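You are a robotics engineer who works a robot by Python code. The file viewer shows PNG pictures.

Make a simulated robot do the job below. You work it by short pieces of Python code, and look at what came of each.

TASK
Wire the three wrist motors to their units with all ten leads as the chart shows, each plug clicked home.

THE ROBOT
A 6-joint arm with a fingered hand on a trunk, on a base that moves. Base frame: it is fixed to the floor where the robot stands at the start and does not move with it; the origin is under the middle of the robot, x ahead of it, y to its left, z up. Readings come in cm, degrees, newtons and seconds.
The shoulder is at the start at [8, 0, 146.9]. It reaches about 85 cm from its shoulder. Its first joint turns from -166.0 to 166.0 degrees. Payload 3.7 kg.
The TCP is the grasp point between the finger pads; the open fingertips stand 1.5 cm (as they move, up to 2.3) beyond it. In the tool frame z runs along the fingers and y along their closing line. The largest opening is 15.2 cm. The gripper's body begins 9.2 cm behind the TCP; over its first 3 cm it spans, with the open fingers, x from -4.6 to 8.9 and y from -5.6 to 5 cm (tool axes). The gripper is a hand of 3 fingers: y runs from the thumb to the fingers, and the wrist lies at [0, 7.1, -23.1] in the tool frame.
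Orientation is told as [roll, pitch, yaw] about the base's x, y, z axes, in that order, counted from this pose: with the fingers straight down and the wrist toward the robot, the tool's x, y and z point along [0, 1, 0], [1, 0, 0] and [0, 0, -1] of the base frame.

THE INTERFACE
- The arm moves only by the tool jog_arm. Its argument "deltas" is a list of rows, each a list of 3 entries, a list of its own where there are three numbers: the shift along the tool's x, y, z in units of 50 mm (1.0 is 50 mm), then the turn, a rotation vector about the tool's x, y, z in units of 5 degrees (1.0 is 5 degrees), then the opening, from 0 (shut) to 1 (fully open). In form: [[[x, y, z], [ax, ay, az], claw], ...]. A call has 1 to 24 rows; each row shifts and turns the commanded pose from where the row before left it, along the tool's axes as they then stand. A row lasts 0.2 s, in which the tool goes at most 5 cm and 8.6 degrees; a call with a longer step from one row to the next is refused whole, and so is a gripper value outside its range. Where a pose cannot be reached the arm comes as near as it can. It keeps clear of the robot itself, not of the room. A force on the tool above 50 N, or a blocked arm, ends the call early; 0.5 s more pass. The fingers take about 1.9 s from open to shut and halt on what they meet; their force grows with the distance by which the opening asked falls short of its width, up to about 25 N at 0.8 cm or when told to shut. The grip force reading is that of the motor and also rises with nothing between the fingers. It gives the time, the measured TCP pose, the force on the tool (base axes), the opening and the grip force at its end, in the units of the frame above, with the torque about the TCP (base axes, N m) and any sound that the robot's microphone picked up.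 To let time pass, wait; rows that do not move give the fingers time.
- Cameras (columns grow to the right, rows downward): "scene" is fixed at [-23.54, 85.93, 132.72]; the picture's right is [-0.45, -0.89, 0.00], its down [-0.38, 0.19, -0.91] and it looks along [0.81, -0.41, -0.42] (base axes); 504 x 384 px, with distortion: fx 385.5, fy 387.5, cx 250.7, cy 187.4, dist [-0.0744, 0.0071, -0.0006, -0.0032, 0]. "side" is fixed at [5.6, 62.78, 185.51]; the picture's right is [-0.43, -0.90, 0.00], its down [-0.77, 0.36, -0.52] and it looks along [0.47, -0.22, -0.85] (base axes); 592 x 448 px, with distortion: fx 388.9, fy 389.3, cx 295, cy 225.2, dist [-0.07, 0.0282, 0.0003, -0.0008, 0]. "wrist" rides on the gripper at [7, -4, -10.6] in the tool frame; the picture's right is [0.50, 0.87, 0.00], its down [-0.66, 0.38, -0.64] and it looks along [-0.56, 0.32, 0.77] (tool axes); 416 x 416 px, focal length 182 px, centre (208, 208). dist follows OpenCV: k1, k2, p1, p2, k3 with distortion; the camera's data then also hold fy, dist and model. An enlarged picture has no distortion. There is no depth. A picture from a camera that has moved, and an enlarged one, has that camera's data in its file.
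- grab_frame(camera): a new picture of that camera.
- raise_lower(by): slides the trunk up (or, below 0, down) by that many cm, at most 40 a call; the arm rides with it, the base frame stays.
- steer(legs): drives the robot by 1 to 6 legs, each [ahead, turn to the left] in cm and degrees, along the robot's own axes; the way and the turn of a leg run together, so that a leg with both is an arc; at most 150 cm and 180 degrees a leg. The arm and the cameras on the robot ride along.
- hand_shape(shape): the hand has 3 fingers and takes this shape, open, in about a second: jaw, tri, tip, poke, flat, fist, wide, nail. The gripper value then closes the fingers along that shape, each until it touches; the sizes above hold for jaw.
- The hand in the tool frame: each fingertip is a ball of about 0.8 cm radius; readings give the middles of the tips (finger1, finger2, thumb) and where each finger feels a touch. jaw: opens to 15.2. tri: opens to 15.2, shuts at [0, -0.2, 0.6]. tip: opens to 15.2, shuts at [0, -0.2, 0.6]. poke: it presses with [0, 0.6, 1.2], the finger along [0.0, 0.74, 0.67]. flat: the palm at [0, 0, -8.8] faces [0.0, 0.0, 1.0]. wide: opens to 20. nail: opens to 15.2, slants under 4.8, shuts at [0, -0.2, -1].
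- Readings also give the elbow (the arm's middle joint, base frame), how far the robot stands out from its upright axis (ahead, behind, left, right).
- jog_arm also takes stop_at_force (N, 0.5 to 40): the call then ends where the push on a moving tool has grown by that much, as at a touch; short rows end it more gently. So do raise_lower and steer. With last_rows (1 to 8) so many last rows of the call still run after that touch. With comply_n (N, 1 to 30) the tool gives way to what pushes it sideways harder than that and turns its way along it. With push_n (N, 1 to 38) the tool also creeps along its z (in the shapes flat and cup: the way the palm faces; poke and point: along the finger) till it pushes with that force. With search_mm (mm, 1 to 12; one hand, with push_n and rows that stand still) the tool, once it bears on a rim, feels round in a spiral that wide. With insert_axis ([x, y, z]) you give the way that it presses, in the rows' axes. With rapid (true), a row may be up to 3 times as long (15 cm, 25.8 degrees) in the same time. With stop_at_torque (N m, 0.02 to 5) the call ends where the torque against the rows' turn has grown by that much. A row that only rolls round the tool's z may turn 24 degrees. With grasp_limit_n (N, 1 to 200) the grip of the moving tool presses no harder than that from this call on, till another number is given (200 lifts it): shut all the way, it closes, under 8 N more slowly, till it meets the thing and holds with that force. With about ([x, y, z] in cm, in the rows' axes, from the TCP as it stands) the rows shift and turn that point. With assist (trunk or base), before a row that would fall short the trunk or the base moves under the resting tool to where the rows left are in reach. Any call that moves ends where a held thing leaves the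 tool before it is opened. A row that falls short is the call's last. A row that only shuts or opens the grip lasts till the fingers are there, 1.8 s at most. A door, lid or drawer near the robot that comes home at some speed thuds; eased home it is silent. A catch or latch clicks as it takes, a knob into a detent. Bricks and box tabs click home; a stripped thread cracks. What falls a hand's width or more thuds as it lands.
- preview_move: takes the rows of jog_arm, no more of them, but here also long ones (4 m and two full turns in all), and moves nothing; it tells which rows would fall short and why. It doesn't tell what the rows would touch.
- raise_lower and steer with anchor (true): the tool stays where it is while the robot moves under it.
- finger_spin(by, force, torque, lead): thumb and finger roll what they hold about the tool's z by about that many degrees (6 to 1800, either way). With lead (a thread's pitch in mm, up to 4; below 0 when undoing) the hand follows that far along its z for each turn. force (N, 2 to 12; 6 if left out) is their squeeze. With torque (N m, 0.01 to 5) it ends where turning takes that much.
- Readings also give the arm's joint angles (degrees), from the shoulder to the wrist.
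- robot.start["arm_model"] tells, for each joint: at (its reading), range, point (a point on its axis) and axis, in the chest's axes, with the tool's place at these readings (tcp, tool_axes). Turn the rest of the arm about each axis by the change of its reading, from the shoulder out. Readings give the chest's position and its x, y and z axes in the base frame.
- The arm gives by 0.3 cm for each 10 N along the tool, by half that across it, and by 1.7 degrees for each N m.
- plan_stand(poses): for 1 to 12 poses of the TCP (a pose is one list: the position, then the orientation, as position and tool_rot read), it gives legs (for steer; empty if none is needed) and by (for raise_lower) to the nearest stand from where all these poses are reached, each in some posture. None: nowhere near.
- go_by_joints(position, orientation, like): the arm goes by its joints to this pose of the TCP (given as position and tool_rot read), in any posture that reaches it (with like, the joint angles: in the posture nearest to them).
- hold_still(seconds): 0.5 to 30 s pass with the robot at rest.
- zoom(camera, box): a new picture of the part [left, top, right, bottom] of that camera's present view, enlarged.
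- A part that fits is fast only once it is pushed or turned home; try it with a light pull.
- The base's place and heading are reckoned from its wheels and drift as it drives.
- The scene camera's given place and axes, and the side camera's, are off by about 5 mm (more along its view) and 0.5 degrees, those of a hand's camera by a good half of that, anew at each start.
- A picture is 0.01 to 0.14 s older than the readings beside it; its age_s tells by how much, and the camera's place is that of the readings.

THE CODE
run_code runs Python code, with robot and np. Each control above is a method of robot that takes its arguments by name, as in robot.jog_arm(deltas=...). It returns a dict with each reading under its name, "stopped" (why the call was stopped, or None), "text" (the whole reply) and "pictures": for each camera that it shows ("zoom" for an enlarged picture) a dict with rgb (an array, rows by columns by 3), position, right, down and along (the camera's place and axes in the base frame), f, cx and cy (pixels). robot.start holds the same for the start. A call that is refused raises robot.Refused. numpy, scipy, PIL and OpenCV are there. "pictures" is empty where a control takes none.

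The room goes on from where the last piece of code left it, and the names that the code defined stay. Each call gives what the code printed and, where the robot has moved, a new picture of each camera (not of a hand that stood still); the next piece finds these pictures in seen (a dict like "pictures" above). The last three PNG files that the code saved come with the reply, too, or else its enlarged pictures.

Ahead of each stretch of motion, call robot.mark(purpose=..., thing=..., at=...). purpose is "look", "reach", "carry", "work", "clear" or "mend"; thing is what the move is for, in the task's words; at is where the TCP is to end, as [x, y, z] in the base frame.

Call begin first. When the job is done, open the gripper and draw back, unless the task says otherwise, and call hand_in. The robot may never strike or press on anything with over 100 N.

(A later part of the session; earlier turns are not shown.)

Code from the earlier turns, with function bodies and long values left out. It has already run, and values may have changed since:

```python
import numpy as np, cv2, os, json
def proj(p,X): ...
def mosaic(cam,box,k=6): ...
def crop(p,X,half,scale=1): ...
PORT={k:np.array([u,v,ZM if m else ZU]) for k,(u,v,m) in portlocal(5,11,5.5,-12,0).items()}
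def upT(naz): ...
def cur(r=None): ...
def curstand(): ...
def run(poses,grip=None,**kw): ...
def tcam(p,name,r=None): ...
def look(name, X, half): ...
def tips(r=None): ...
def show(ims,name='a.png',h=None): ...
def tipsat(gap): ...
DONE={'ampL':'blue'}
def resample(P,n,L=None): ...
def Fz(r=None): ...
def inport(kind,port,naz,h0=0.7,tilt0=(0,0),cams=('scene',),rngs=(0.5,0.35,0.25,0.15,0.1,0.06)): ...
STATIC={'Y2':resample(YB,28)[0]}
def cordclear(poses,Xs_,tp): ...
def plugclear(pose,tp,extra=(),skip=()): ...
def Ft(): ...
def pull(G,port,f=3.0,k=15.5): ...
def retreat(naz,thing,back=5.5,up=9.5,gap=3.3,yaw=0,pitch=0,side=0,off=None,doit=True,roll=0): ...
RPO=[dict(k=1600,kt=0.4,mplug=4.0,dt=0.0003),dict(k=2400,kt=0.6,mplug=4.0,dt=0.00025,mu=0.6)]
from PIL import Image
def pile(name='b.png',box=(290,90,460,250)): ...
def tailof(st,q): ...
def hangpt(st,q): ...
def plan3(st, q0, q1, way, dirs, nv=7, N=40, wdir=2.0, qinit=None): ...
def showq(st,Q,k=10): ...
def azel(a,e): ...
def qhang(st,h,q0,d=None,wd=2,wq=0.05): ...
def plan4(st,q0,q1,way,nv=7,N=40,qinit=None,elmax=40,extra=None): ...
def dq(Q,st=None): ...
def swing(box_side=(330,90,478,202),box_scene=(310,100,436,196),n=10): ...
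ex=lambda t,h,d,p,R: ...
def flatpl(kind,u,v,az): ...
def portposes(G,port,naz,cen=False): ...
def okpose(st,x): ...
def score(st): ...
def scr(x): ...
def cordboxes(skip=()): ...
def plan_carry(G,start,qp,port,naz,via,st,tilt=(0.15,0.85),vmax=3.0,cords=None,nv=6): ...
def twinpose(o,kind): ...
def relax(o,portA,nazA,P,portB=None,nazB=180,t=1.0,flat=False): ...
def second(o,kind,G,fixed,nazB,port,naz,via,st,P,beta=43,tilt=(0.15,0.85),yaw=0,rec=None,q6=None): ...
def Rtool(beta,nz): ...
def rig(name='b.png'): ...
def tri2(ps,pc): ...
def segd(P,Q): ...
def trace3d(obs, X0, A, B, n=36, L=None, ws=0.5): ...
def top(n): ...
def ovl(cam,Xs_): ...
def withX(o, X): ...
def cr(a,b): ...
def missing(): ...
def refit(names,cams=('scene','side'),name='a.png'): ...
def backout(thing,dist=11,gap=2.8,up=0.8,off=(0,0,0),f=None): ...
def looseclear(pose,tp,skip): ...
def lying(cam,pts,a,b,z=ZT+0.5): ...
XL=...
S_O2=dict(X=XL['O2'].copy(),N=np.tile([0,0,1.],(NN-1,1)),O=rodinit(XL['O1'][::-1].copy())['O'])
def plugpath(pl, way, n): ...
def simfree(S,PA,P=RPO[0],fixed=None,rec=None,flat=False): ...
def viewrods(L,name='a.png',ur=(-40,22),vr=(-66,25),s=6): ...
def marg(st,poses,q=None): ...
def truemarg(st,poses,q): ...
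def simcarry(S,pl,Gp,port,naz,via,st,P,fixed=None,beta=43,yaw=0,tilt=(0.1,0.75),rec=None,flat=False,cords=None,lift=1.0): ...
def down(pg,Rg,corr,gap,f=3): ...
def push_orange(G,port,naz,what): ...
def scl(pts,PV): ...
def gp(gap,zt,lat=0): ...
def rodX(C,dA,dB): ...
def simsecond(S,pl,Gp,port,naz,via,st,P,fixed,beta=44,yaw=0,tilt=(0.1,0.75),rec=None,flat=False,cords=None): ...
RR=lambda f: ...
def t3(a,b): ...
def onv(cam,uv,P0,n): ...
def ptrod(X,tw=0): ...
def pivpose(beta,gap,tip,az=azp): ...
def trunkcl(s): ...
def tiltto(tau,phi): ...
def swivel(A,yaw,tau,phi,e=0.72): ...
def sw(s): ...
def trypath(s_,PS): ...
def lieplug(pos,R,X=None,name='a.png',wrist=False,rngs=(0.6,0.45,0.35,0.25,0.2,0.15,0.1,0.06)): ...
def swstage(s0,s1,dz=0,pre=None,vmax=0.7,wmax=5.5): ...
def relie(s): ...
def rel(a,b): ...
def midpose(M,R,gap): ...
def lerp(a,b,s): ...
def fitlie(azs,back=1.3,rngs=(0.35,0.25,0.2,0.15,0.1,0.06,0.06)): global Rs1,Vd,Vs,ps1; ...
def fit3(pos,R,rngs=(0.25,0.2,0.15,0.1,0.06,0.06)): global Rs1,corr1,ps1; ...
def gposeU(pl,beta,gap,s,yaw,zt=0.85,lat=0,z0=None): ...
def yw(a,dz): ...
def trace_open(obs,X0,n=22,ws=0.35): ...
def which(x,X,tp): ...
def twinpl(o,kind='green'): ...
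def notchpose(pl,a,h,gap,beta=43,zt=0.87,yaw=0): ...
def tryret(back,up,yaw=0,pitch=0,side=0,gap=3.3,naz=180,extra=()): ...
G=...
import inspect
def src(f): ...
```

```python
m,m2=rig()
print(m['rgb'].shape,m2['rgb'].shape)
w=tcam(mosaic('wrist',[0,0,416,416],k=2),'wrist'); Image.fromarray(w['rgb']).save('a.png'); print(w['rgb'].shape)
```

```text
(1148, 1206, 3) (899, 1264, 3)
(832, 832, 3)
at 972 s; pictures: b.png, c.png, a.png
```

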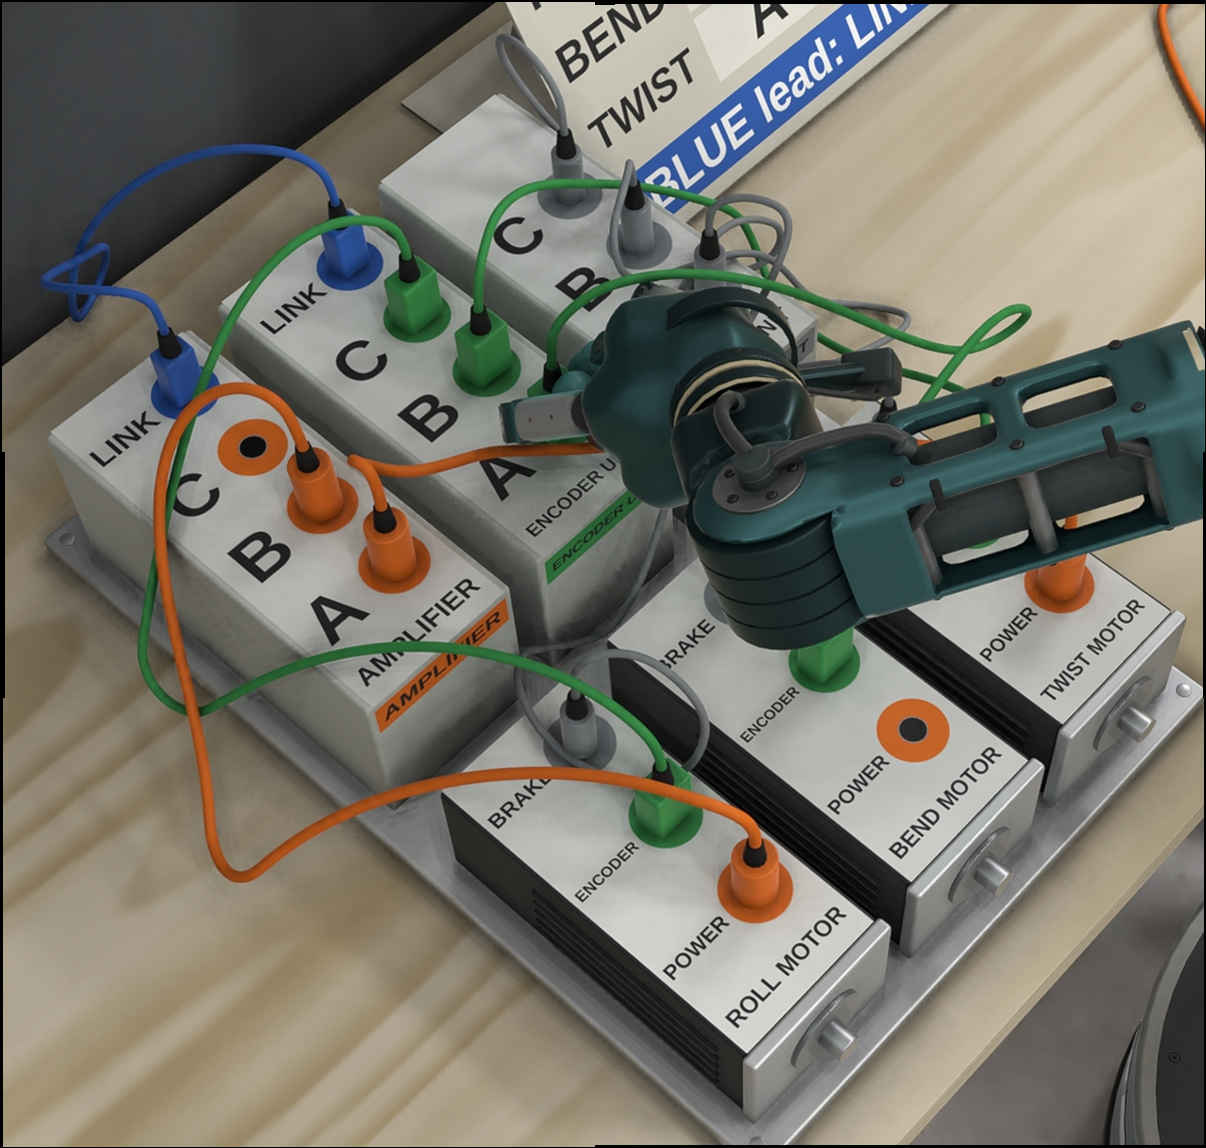

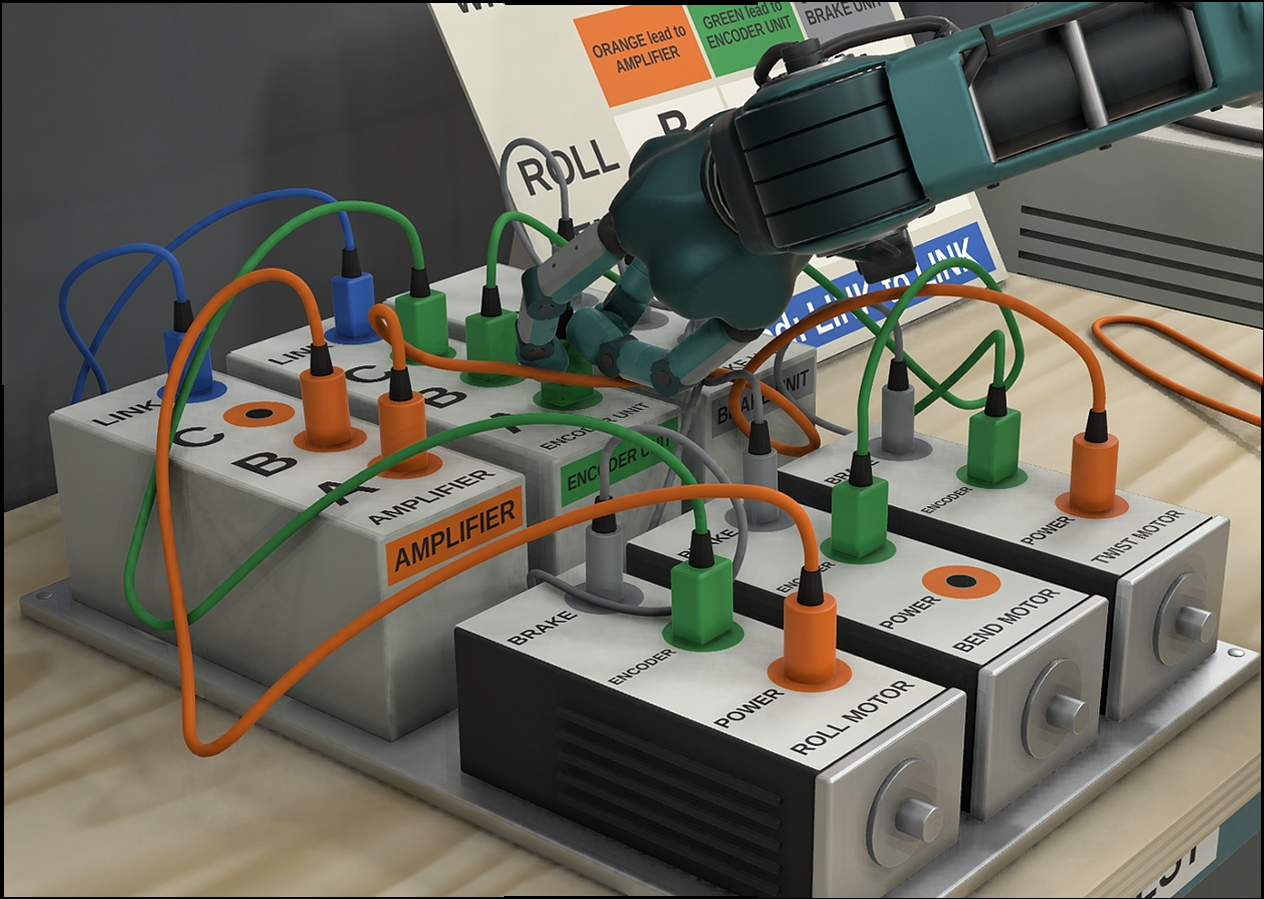

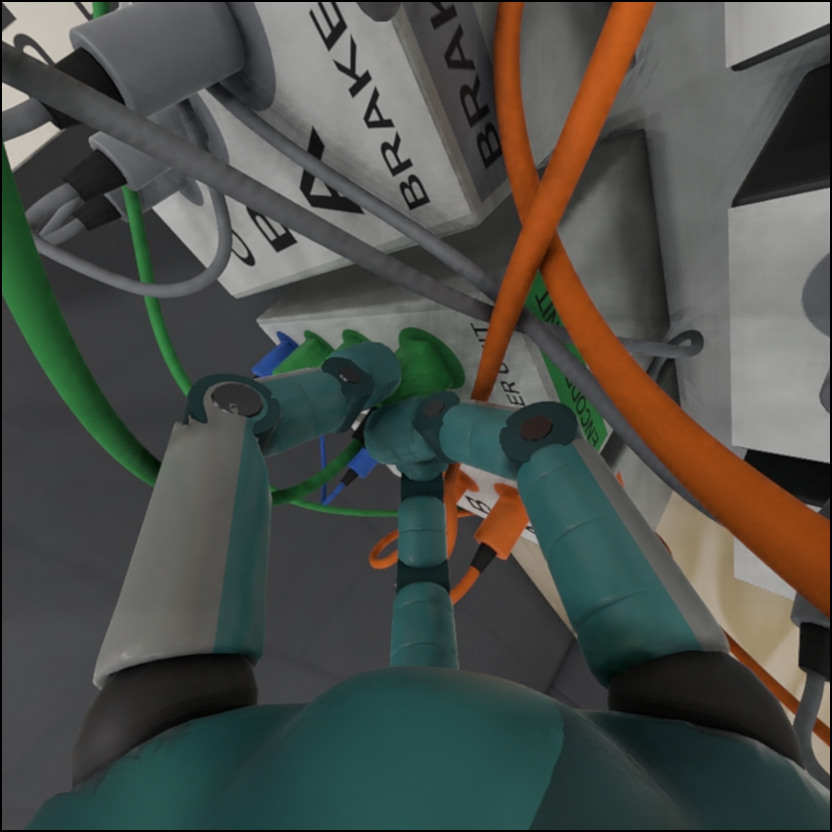

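```python
Ps=[(552,365),(551,335),(560,310),(590,290),(640,277),(700,273),(760,282),(820,300),(880,325),(930,345),(970,347),(1005,337),(1028,318),(1020,307),(1000,312),(970,340),(945,375),(925,400)]
Pc=[(862,450),(865,400),(880,345),(905,295),(935,270),(965,262),(990,278),(1010,310),(1020,350),(1010,385),(985,402),(960,402),(925,378),(880,340),(845,305),(808,268)]
Pw=[(360,445),(335,470),(300,492),(272,497),(160,472),(110,435),(60,365),(20,280),(5,220)]
A=(PORT['encA']+[0,0,4.7],np.array([0,0,1.])); B=(PORT['bendE']+[0,0,4.7],np.array([0,0,1.]))
print(STATIC['G1'][[0,-1]],PORT['encC'])
X0=np.array([A[0],(0,-0.5,101),(-0.3,-4,103),(-1,-9,102),(-3,-15,97),(-6,-20,92),(-9,-22,92),(-11,-20,96),(-14,-13,101),(-16,-6,102),(-17.5,-1,99),B[0]],float)
XG3,L_=trace3d([(m,Ps),(m2,Pc),(w,Pw)],X0,A,B,n=40); print(L_); print(XG3.round(1).tolist())
def drawX(cam,Xs,col=(255,0,255)):
    im=cam['rgb'].copy()
    for X in Xs:
        ok=((X-cam['position'])@cam['along'])>1
        for p_ in proj(cam,X[ok]):
            if abs(p_[0])<5000 and abs(p_[1])<5000: cv2.circle(im,(int(p_[0]),int(p_[1])),4,col,-1)
    return im
show([drawX(m,[XG3]),drawX(m2,[XG3]),drawX(w,[XG3])],h=600)
st=curstand()
print(tips())
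for a_ in [(4.5,11,0,0,0),(6,10,0,0,0),(7,9,0,0,2),(4.5,11,0,0,2),(7,11,10,0,2),(7,11,-10,0,0)]:
    tryret(*a_,gap=3.4,extra=[XG3[2:]])
```

```text
[[ 10.           0.          97.52984175]
 [-17.5         11.          94.53156087]] [10.          0.         92.87984175]
62.971140783770224
[[0.0, 0.0, 97.6], [0.0, 0.1, 99.2], [-0.1, -0.5, 100.7], [-0.5, -1.7, 101.6], [-1.3, -3.1, 102.0], [-2.1, -4.5, 101.9], [-3.0, -5.8, 101.5], [-3.8, -7.1, 101.0], [-4.6, -8.3, 100.2], [-5.3, -9.5, 99.4], [-6.0, -10.6, 98.4], [-6.5, -11.7, 97.3], [-7.0, -12.6, 96.1], [-7.6, -13.7, 95.0], [-8.1, -14.7, 93.8], [-8.6, -15.7, 92.7], [-9.1, -16.7, 91.5], [-9.6, -17.8, 90.4], [-10.3, -19.0, 89.5], [-11.1, -20.3, 89.4], [-12.0, -21.2, 90.3], [-12.5, -21.3, 91.8], [-12.8, -20.7, 93.3], [-13.0, -19.8, 94.6], [-13.1, -18.6, 95.7], [-13.2, -17.3, 96.8], [-13.1, -16.1, 97.8], [-13.2, -14.8, 98.8], [-14.0, -13.7, 99.6], [-15.0, -12.6, 100.4], [-15.6, -11.3, 101.0], [-15.9, -9.7, 101.2], [-16.0, -8.1, 101.0], [-16.1, -6.6, 100.6], [-16.1, -5.0, 100.1], [-16.4, -3.6, 99.5], [-16.7, -2.2, 98.6], [-17.0, -1.1, 97.5], [-17.3, -0.3, 96.1], [-17.5, 0.0, 94.6]]
[[-1.35591158e+00  3.26999028e-02  9.68081974e+01]
 [-5.30973711e-01  1.77404327e+00  9.51938862e+01]
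 [-4.85704398e-01 -1.42171498e+00  9.52475511e+01]]
  rows 6 margins [137.  90.  49.  92.  17. 107.] hand 2.4 arm 8.9 maxdq 10 end [-27.  24.  82. -72. -98. -65.]
     (4.5, 11, 0, 0, 0) self 7.5 plugs 0.6 cords [-0.6, 0.1, 0.8, 2.3, 3.9, 4.9]
  rows 6 margins [135.  88.  49.  92.  15. 109.] hand 2.5 arm 9.0 maxdq 9 end [ -29.   22.   82.  -72. -100.  -63.]
     (6, 10, 0, 0, 0) self 7.5 plugs 0.6 cords [-0.6, 0.1, 0.5, 1.9, 3.9, 5.0]
  rows 6 margins [133.  90.  48.  92.  14. 113.] hand 2.5 arm 9.0 maxdq 9 end [ -31.   25.   76.  -72. -101.  -59.]
     (7, 9, 0, 0, 2) self 7.5 plugs 0.6 cords [-0.5, 0.3, 0.6, 2.0, 3.9, 5.0]
  rows 6 margins [136.  92.  49.  92.  16. 110.] hand 2.4 arm 8.9 maxdq 9 end [-28.  27.  76. -72. -99. -62.]
     (4.5, 11, 0, 0, 2) self 7.5 plugs 0.6 cords [-0.7, 0.4, 1.4, 2.7, 4.5, 5.5]
  rows 7 margins [134.  85.  49.  93.  22. 102.] hand 2.4 arm 9.0 maxdq 9 end [-30.  19.  89. -71. -93. -70.]
     (7, 11, 10, 0, 2) self 7.5 plugs 0.5 cords [-0.6, 0.1, 0.6, 1.8, 3.5, 5.5, 6.3]
  rows 7 margins [134.  92.  48.  90.   5. 114.] hand 2.4 arm 8.9 maxdq 9 end [ -30.   28.   75.  -74. -110.  -58.]
     (7, 11, -10, 0, 0) self 7.5 plugs 0.6 cords [-0.5, 0.1, 0.5, 1.3, 3.1, 5.2, 6.2]
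at 972 s; pictures: none, as the robot has not moved
```

```python
STATIC['G3']=XG3
p,R=cur(); n_=upT(180)[:,1]; l_=np.cross([0,0,1.],-n_)
for (b,u,f) in [(0,0,0),(0.15,0.6,0),(1.2,1.6,0.05),(2.2,2.6,0.2),(3,4.5,0.6),(3.7,6.6,1.0),(4.5,11,2)]:
    x=(p+n_*b+[0,0,u]+l_*f,R)
    print((b,u,f),[(k,)+which(x,resample(STATIC[k],120)[0],tipsat(3.4))[:3] for k in ('G3','O1','G2','Y2')])
print(STATIC['O1'].round(1).tolist())
print(Fz())
```

```text
(0, 0, 0) [('G3', 0.4, 'th8', [-2.6, -5.2, 101.7]), ('O1', -0.8, 'f24', [-1.1, 3.6, 97.1]), ('G2', 5.0, 'th0', [5.0, 0.0, 97.5]), ('Y2', 4.1, 'cam2', [-6.4, -8.7, 98.0])]
(0.15, 0.6, 0) [('G3', -0.1, 'th7', [-2.6, -5.2, 101.7]), ('O1', -0.5, 'f23', [-1.1, 3.6, 97.1]), ('G2', 5.0, 'th0', [5.0, 0.0, 97.5]), ('Y2', 4.5, 'cam2', [-6.4, -9.1, 98.3])]
(1.2, 1.6, 0.05) [('G3', 0.3, 'th7', [-2.6, -5.2, 101.7]), ('O1', -0.6, 'f20', [-1.7, 2.8, 96.9]), ('G2', 5.8, 'th0', [5.0, 0.0, 97.5]), ('Y2', 5.0, 'th7', [-6.4, -8.7, 98.0])]
(2.2, 2.6, 0.2) [('G3', 0.8, 'cam2', [-16.0, -7.5, 100.9]), ('O1', 0.4, 'f10', [-4.7, -0.8, 96.0]), ('G2', 6.8, 'th0', [5.0, 0.0, 97.5]), ('Y2', 5.3, 'th4', [-6.1, -7.4, 96.3])]
(3, 4.5, 0.6) [('G3', 1.8, 'th2', [-1.5, -3.4, 102.0]), ('O1', 1.5, 'f10', [-4.4, -0.4, 96.1]), ('G2', 7.8, 'th0', [5.1, -0.1, 98.0]), ('Y2', 6.4, 'th0', [-6.1, -7.4, 96.3])]
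(3.7, 6.6, 1.0) [('G3', 2.2, 'th0', [-1.2, -3.0, 102.0]), ('O1', 3.5, 'f10', [-4.0, -0.0, 96.3]), ('G2', 9.0, 'th0', [5.4, -0.6, 98.9]), ('Y2', 7.4, 'f17', [-14.3, 8.0, 96.7])]
(4.5, 11, 2) [('G3', 5.5, 'th0', [-1.2, -3.0, 102.0]), ('O1', 7.6, 'f10', [-3.7, 0.4, 96.4]), ('G2', 11.8, 'th0', [5.6, -0.9, 99.2]), ('Y2', 9.0, 'f14', [-13.5, 8.6, 97.1])]
[[0.0, 11.0, 97.5], [-0.6, 11.0, 98.8], [-0.2, 11.3, 100.1], [1.1, 11.5, 100.3], [1.9, 11.0, 99.3], [1.6, 10.1, 98.3], [1.1, 9.0, 97.5], [0.6, 7.8, 97.1], [0.2, 6.4, 97.1], [-0.3, 5.1, 97.1], [-0.9, 3.9, 97.1], [-1.7, 2.7, 96.9], [-2.6, 1.7, 96.7], [-3.5, 0.6, 96.5], [-4.3, -0.4, 96.1], [-5.1, -1.5, 95.7], [-5.8, -2.6, 95.1], [-6.3, -3.7, 94.4], [-6.9, -4.6, 93.6], [-7.7, -5.2, 92.7], [-8.7, -5.9, 91.9], [-9.2, -7.1, 91.7], [-9.2, -8.3, 91.0], [-8.8, -8.3, 89.8], [-8.2, -7.3, 89.1], [-7.4, -6.1, 89.4], [-6.9, -5.3, 90.4], [-6.6, -4.8, 91.7], [-6.6, -4.5, 93.0], [-7.2, -4.5, 94.3], [-8.0, -4.6, 95.5], [-8.9, -4.8, 96.5], [-9.9, -4.9, 97.5], [-11.0, -5.1, 98.3], [-12.2, -5.3, 99.0], [-13.5, -5.5, 99.4], [-14.9, -5.8, 99.8], [-16.2, -6.2, 100.0], [-17.4, -7.0, 100.1], [-18.5, -7.8, 99.9], [-19.6, -8.6, 99.6], [-20.6, -9.4, 99.0], [-21.5, -10.1, 98.2], [-22.3, -10.6, 97.1], [-22.8, -10.9, 95.9], [-23.0, -11.0, 94.5]]
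-2.8
at 972 s; pictures: none, as the robot has not moved
```

```python
r=retreat(180,'green lead, encoder A',back=4.5,up=11,gap=3.4,side=2)
m,m2=rig()
```

```text
rows 6 margins [136.  92.  49.  92.  16. 110.] hand 2.4 arm 8.9 maxdq 9 end [-28.  27.  76. -72. -99. -62.]
   self 7.5 plugs 0.6
   preview: every row is in reach
t=973.8 tcp [ -5.96   1.97 106.07] F [ 0.4 -0.8 -0.5] gap 3.5 ff 0.1 q [-28  27  76 -72 -99 -62] zc 146.6 | joints allow a turn about the tool's z of: [30.0, -100.0]
   left [-0.13  0.1  -0.32] 0.14
at 974 s; pictures: scene, wrist, side, b.png, c.png
```

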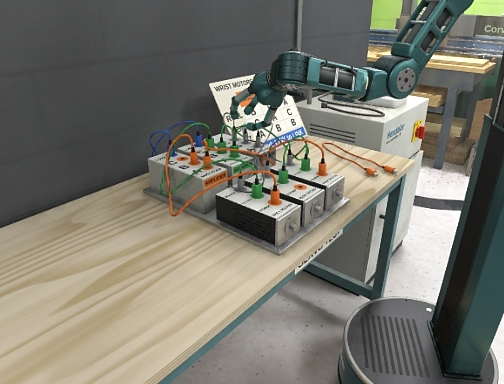

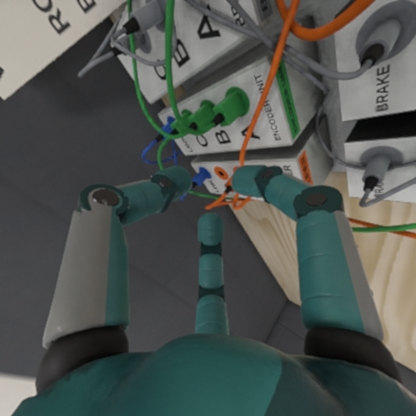

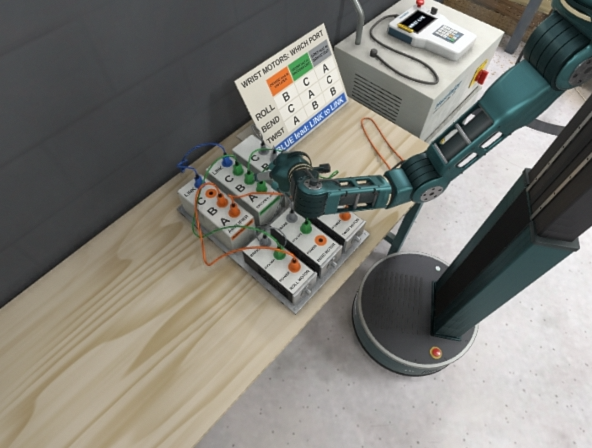

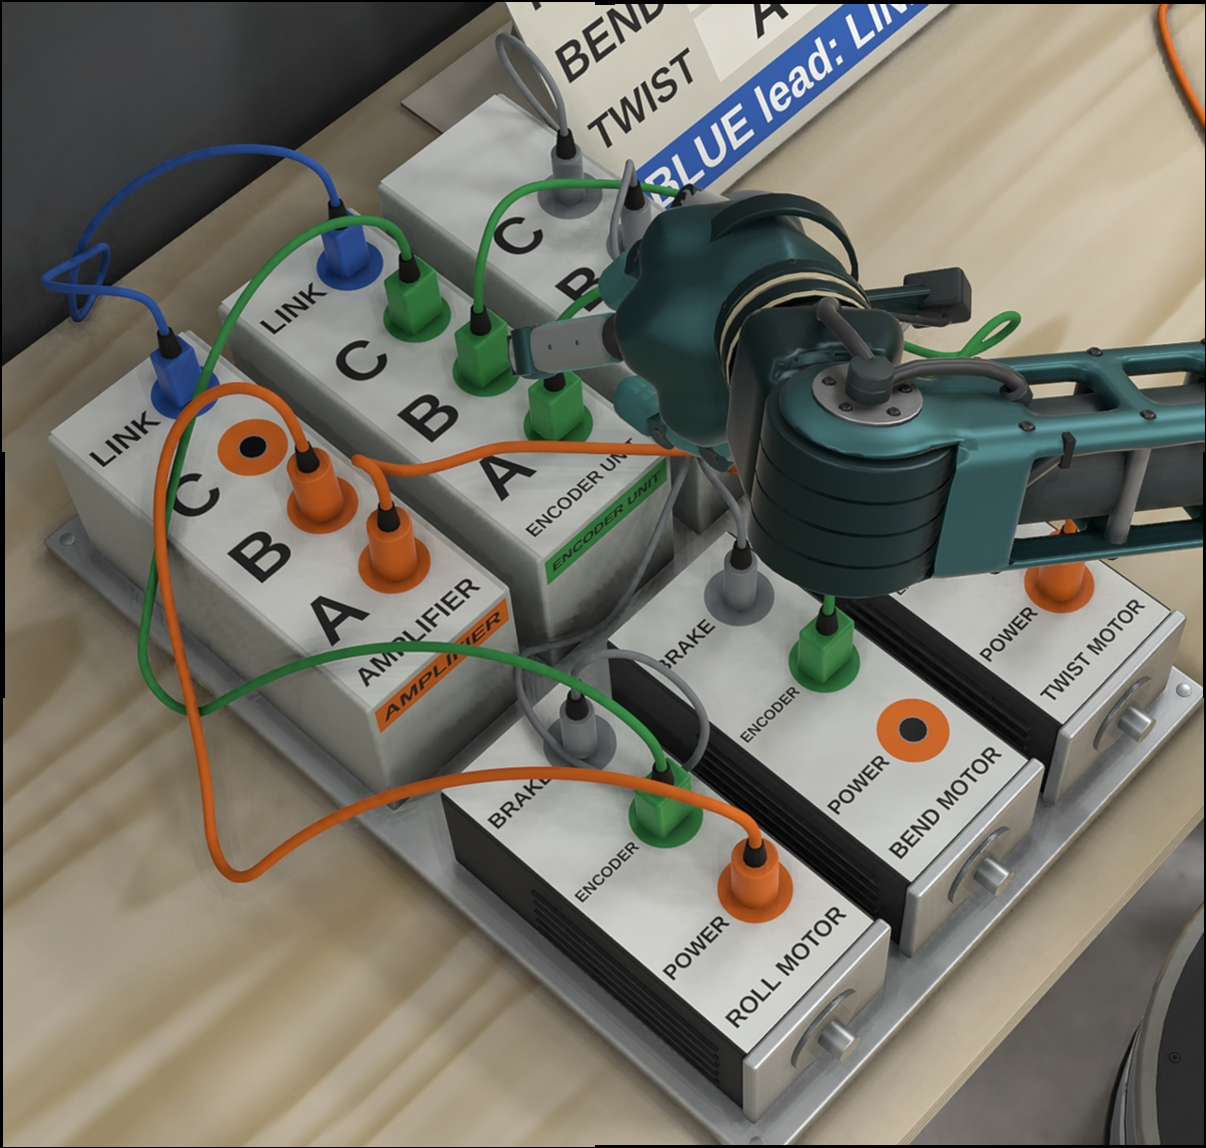

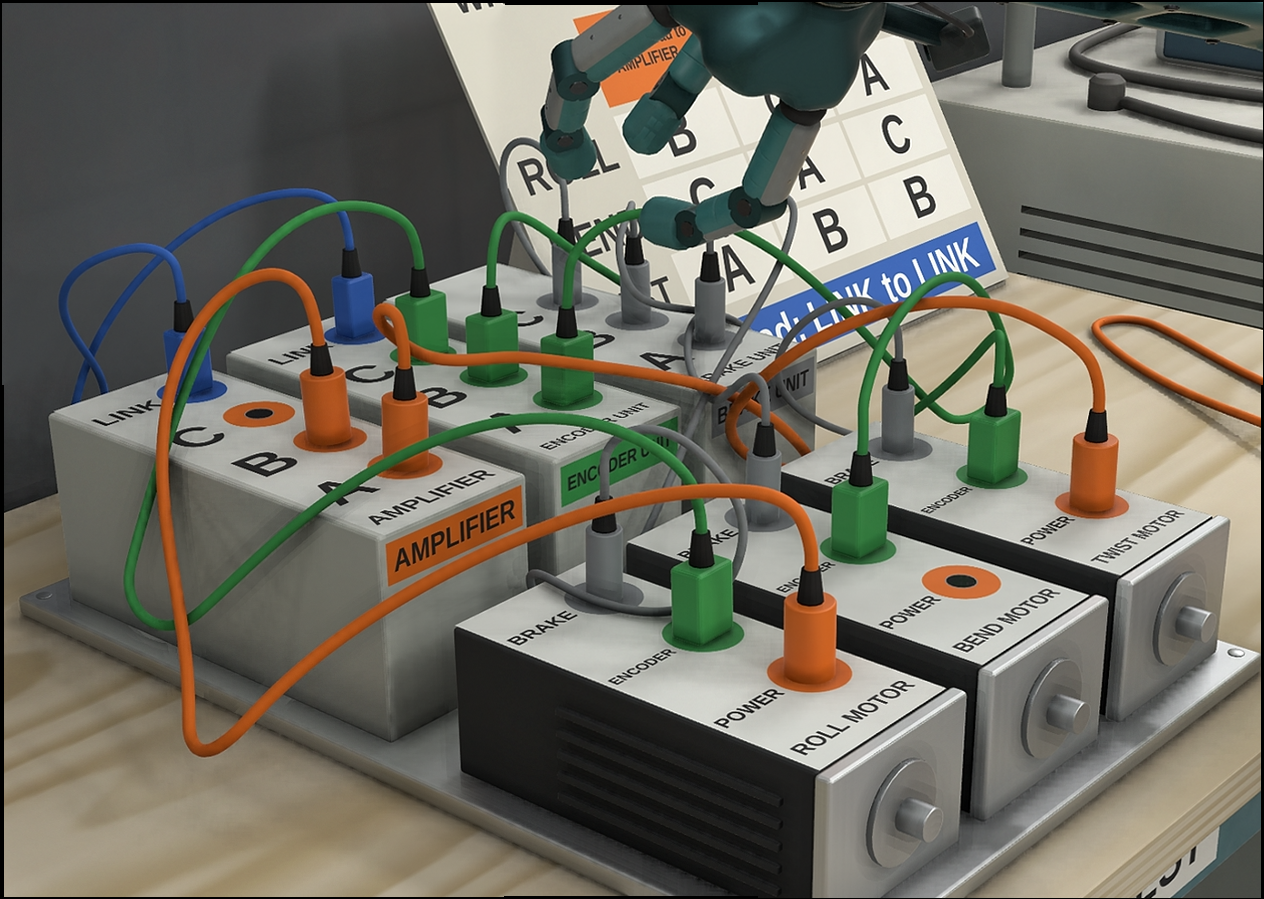

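```python
pm,pm2=pile()
```

```text
at 974 s; pictures: b.png
```

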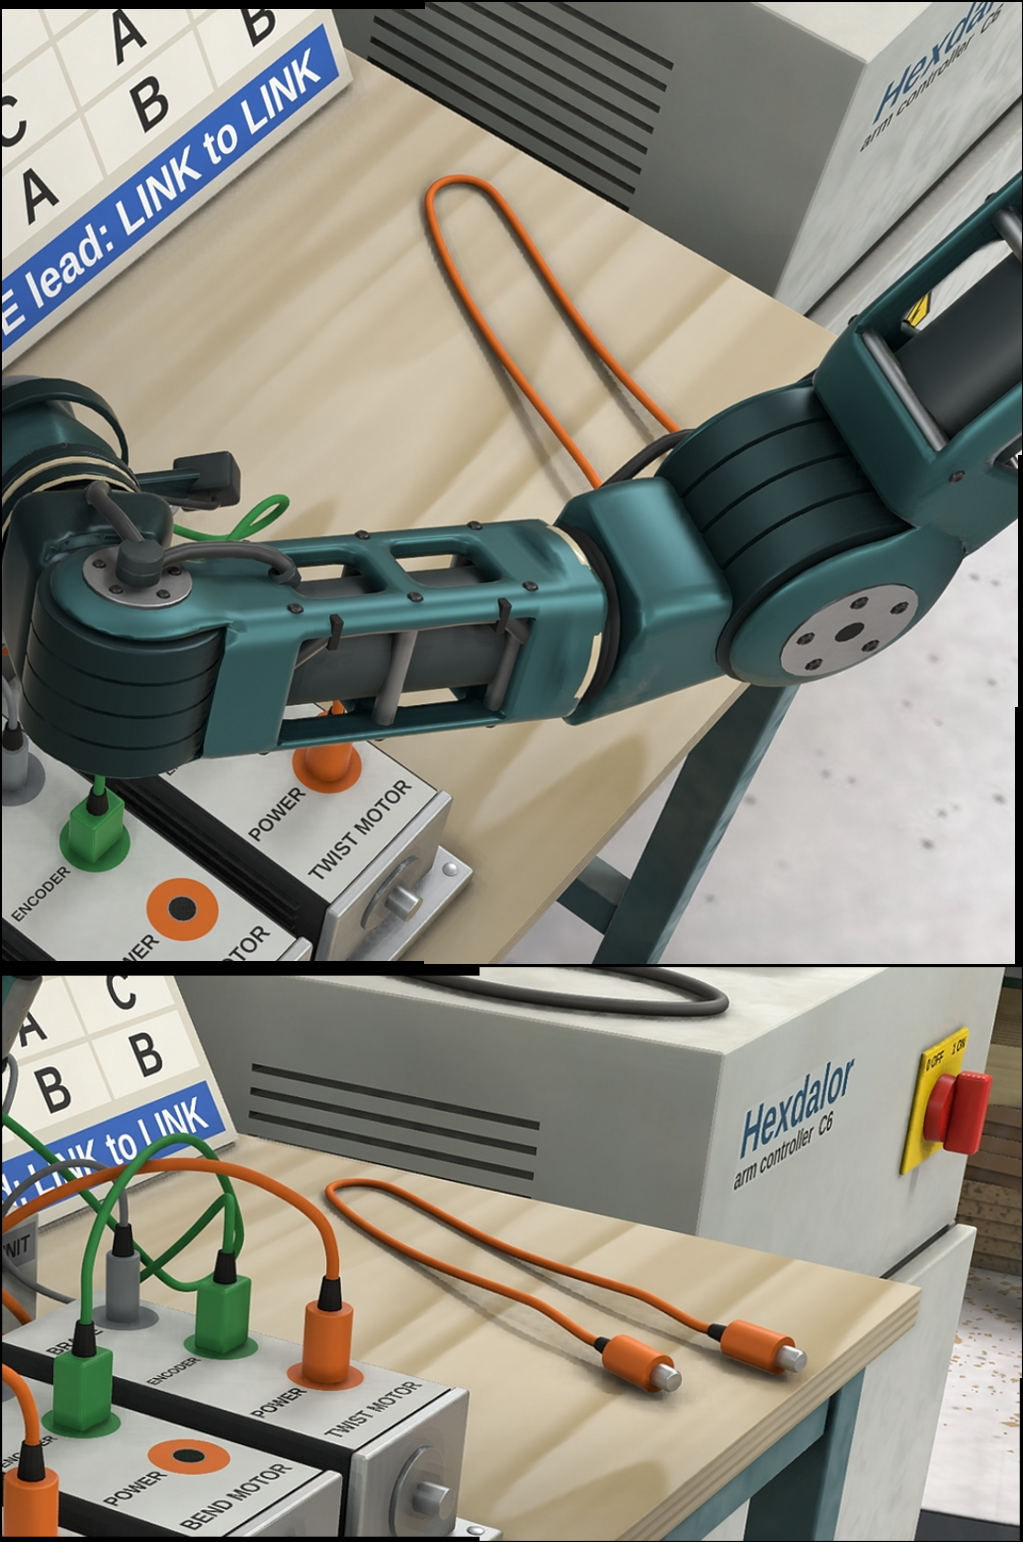

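```python
refit(['O2a','O2b'],cams=('scene',),name='d.png')
for k in ('G1','O3','B'): print(k,STATIC[k].round(1).tolist())
print(S_O2['X'].round(1).tolist()); print(np.round(XL['O2'],1).tolist())
print(RPO)
Image.fromarray(drawX(m,list(STATIC.values()))).save('b.png'); Image.fromarray(drawX(m2,list(STATIC.values()))).save('c.png')
show([drawX(pm,[XL['O2']]),drawX(pm2,[XL['O2']])],h=560)
```

```text
O2a [-32.54 -42.65  82.95] 164.9 res 0.013 moved [-0.05  0.12  0.  ]
O2b [-28.48 -36.25  82.95] 155.0 res 0.008 moved [-0.01  0.08  0.  ]
G1 [[10.0, 0.0, 97.5], [10.1, -0.1, 98.9], [10.5, 0.5, 100.1], [11.1, 1.6, 100.9], [11.6, 2.9, 101.2], [12.0, 4.3, 101.2], [12.1, 5.7, 101.0], [12.1, 7.0, 100.6], [11.9, 8.4, 100.1], [11.6, 9.7, 99.6], [11.2, 10.9, 99.0], [10.8, 12.1, 98.4], [10.4, 13.3, 97.6], [10.1, 14.4, 96.8], [9.8, 15.4, 95.8], [9.5, 16.3, 94.7], [9.4, 17.1, 93.5], [9.2, 17.9, 92.4], [9.0, 18.7, 91.2], [8.8, 19.5, 90.0], [8.4, 20.4, 89.0], [7.7, 21.2, 88.1], [6.6, 21.8, 87.5], [5.2, 21.9, 87.3], [3.9, 21.5, 87.6], [2.8, 20.8, 88.3], [2.1, 20.0, 89.2], [1.4, 19.2, 90.1], [0.7, 18.4, 91.1], [-0.2, 17.8, 92.0], [-1.1, 17.2, 93.0], [-2.1, 16.7, 93.9], [-3.1, 16.3, 94.8], [-4.1, 15.9, 95.7], [-5.2, 15.4, 96.5], [-6.4, 14.8, 97.1], [-7.5, 14.2, 97.7], [-8.8, 13.6, 98.0], [-10.1, 13.0, 98.3], [-11.4, 12.5, 98.4], [-12.7, 12.0, 98.5], [-14.1, 11.7, 98.4], [-15.4, 11.3, 98.0], [-16.6, 11.1, 97.1], [-17.3, 11.0, 95.9], [-17.5, 11.0, 94.5]]
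O3 [[5.0, 11.0, 97.5], [5.1, 10.9, 98.9], [5.9, 11.1, 100.1], [7.2, 11.5, 100.6], [8.4, 12.1, 100.4], [9.3, 12.9, 99.6], [9.9, 13.7, 98.7], [10.1, 14.6, 97.6], [10.0, 15.5, 96.5], [9.6, 16.4, 95.4], [9.1, 17.2, 94.4], [8.4, 17.9, 93.4], [7.6, 18.6, 92.4], [6.8, 19.2, 91.4], [6.0, 19.8, 90.4], [5.2, 20.4, 89.4], [4.4, 20.9, 88.4], [3.5, 21.5, 87.4], [2.7, 22.2, 86.4], [1.8, 23.0, 85.6], [0.8, 23.8, 85.0], [-0.3, 24.6, 84.8], [-1.5, 25.3, 84.9], [-2.7, 25.7, 85.4], [-3.8, 25.7, 86.4], [-4.6, 25.2, 87.4], [-5.3, 24.5, 88.4], [-5.9, 23.6, 89.3], [-6.5, 22.5, 90.1], [-7.2, 21.5, 90.9], [-7.9, 20.5, 91.6], [-8.7, 19.6, 92.3], [-9.6, 18.8, 93.0], [-10.5, 17.9, 93.7], [-11.5, 17.2, 94.4], [-12.5, 16.4, 95.0], [-13.6, 15.7, 95.6], [-14.8, 15.0, 96.1], [-15.9, 14.4, 96.6], [-17.2, 13.8, 97.0], [-18.4, 13.3, 97.3], [-19.7, 12.6, 97.5], [-20.9, 12.0, 97.5], [-22.1, 11.3, 97.0], [-22.9, 11.0, 95.9], [-23.0, 11.0, 94.5]]
B [[15.0, 0.0, 97.6], [15.0, 0.1, 98.6], [15.5, 0.3, 99.4], [16.2, 0.7, 100.1], [17.0, 1.1, 100.4], [17.9, 1.5, 100.4], [18.7, 2.1, 100.2], [19.5, 2.6, 99.8], [20.2, 3.2, 99.5], [20.9, 3.8, 99.0], [21.5, 4.3, 98.5], [22.2, 4.8, 98.0], [22.8, 5.3, 97.3], [23.3, 5.7, 96.6], [23.9, 6.2, 95.9], [24.3, 6.7, 95.2], [24.8, 7.2, 94.5], [25.1, 7.8, 93.7], [25.5, 8.2, 92.9], [25.8, 8.5, 92.0], [26.1, 8.5, 91.1], [26.3, 8.4, 90.1], [26.5, 8.2, 89.1], [26.5, 8.0, 88.2], [26.0, 8.4, 88.0], [25.4, 9.0, 88.7], [24.9, 9.5, 89.4], [24.4, 10.0, 90.1], [24.0, 10.4, 90.9], [23.6, 10.9, 91.6], [23.2, 11.4, 92.4], [22.8, 11.8, 93.2], [22.4, 12.3, 94.0], [22.0, 12.7, 94.8], [21.5, 13.1, 95.6], [21.0, 13.3, 96.4], [20.4, 13.5, 97.2], [19.8, 13.7, 97.9], [19.1, 13.7, 98.6], [18.3, 13.5, 99.2], [17.6, 13.1, 99.8], [16.9, 12.4, 100.1], [16.2, 11.7, 100.0], [15.6, 11.1, 99.5], [15.2, 10.8, 98.6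], [15.0, 11.0, 97.7]]
[[-14.6, -17.4, 82.9], [-14.4, -18.9, 82.9], [-14.2, -20.4, 82.9], [-14.0, -21.8, 82.9], [-13.7, -23.3, 82.6], [-13.3, -24.7, 82.5], [-13.0, -26.2, 82.4], [-12.6, -27.6, 82.4], [-12.4, -29.1, 82.4], [-12.3, -30.6, 82.4], [-12.4, -32.1, 82.4], [-12.5, -33.6, 82.4], [-12.6, -35.1, 82.4], [-12.9, -36.6, 82.4], [-13.2, -38.1, 82.4], [-13.5, -39.5, 82.4], [-13.8, -41.0, 82.4], [-14.0, -42.5, 82.4], [-14.0, -44.0, 82.4], [-14.0, -45.5, 82.4], [-13.8, -47.0, 82.4], [-13.7, -48.5, 82.4], [-13.3, -50.0, 82.4], [-12.5, -51.1, 82.4], [-11.1, -51.6, 82.4], [-9.7, -50.9, 82.4], [-9.2, -49.6, 82.4], [-9.4, -48.1, 82.4], [-9.8, -46.6, 82.4], [-10.4, -45.2, 82.4], [-11.0, -43.9, 82.4], [-11.7, -42.5, 82.4], [-12.4, -41.2, 82.4], [-13.2, -39.9, 82.4], [-14.0, -38.6, 82.4], [-14.7, -37.3, 82.4], [-15.3, -36.0, 82.4], [-15.9, -34.6, 82.4], [-16.3, -33.1, 82.4], [-16.6, -31.7, 82.4], [-16.8, -30.2, 82.4], [-17.0, -28.7, 82.4], [-17.1, -27.2, 82.4], [-17.2, -25.7, 82.5], [-17.3, -24.2, 82.6], [-17.5, -22.7, 82.9], [-17.5, -21.2, 82.9], [-17.5, -19.7, 82.9], [-17.5, -18.2, 82.9]]
[[-14.6, -17.4, 82.9], [-14.4, -18.9, 82.9], [-14.2, -20.4, 82.9], [-14.0, -21.8, 82.9], [-13.7, -23.3, 82.6], [-13.3, -24.7, 82.5], [-13.0, -26.2, 82.4], [-12.6, -27.6, 82.4], [-12.4, -29.1, 82.4], [-12.3, -30.6, 82.4], [-12.4, -32.1, 82.4], [-12.5, -33.6, 82.4], [-12.6, -35.1, 82.4], [-12.9, -36.6, 82.4], [-13.2, -38.1, 82.4], [-13.5, -39.5, 82.4], [-13.8, -41.0, 82.4], [-14.0, -42.5, 82.4], [-14.0, -44.0, 82.4], [-14.0, -45.5, 82.4], [-13.8, -47.0, 82.4], [-13.7, -48.5, 82.4], [-13.3, -50.0, 82.4], [-12.5, -51.1, 82.4], [-11.1, -51.6, 82.4], [-9.7, -50.9, 82.4], [-9.2, -49.6, 82.4], [-9.4, -48.1, 82.4], [-9.8, -46.6, 82.4], [-10.4, -45.2, 82.4], [-11.0, -43.9, 82.4], [-11.7, -42.5, 82.4], [-12.4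, -41.2, 82.4], [-13.2, -39.9, 82.4], [-14.0, -38.6, 82.4], [-14.7, -37.3, 82.4], [-15.3, -36.0, 82.4], [-15.9, -34.6, 82.4], [-16.3, -33.1, 82.4], [-16.6, -31.7, 82.4], [-16.8, -30.2, 82.4], [-17.0, -28.7, 82.4], [-17.1, -27.2, 82.4], [-17.2, -25.7, 82.5], [-17.3, -24.2, 82.6], [-17.5, -22.7, 82.9], [-17.5, -21.2, 82.9], [-17.5, -19.7, 82.9], [-17.5, -18.2, 82.9]]
[{'k': 1600, 'kt': 0.4, 'mplug': 4.0, 'dt': 0.0003}, {'k': 2400, 'kt': 0.6, 'mplug': 4.0, 'dt': 0.00025, 'mu': 0.6}]
at 974 s; pictures: b.png, c.png, a.png
```

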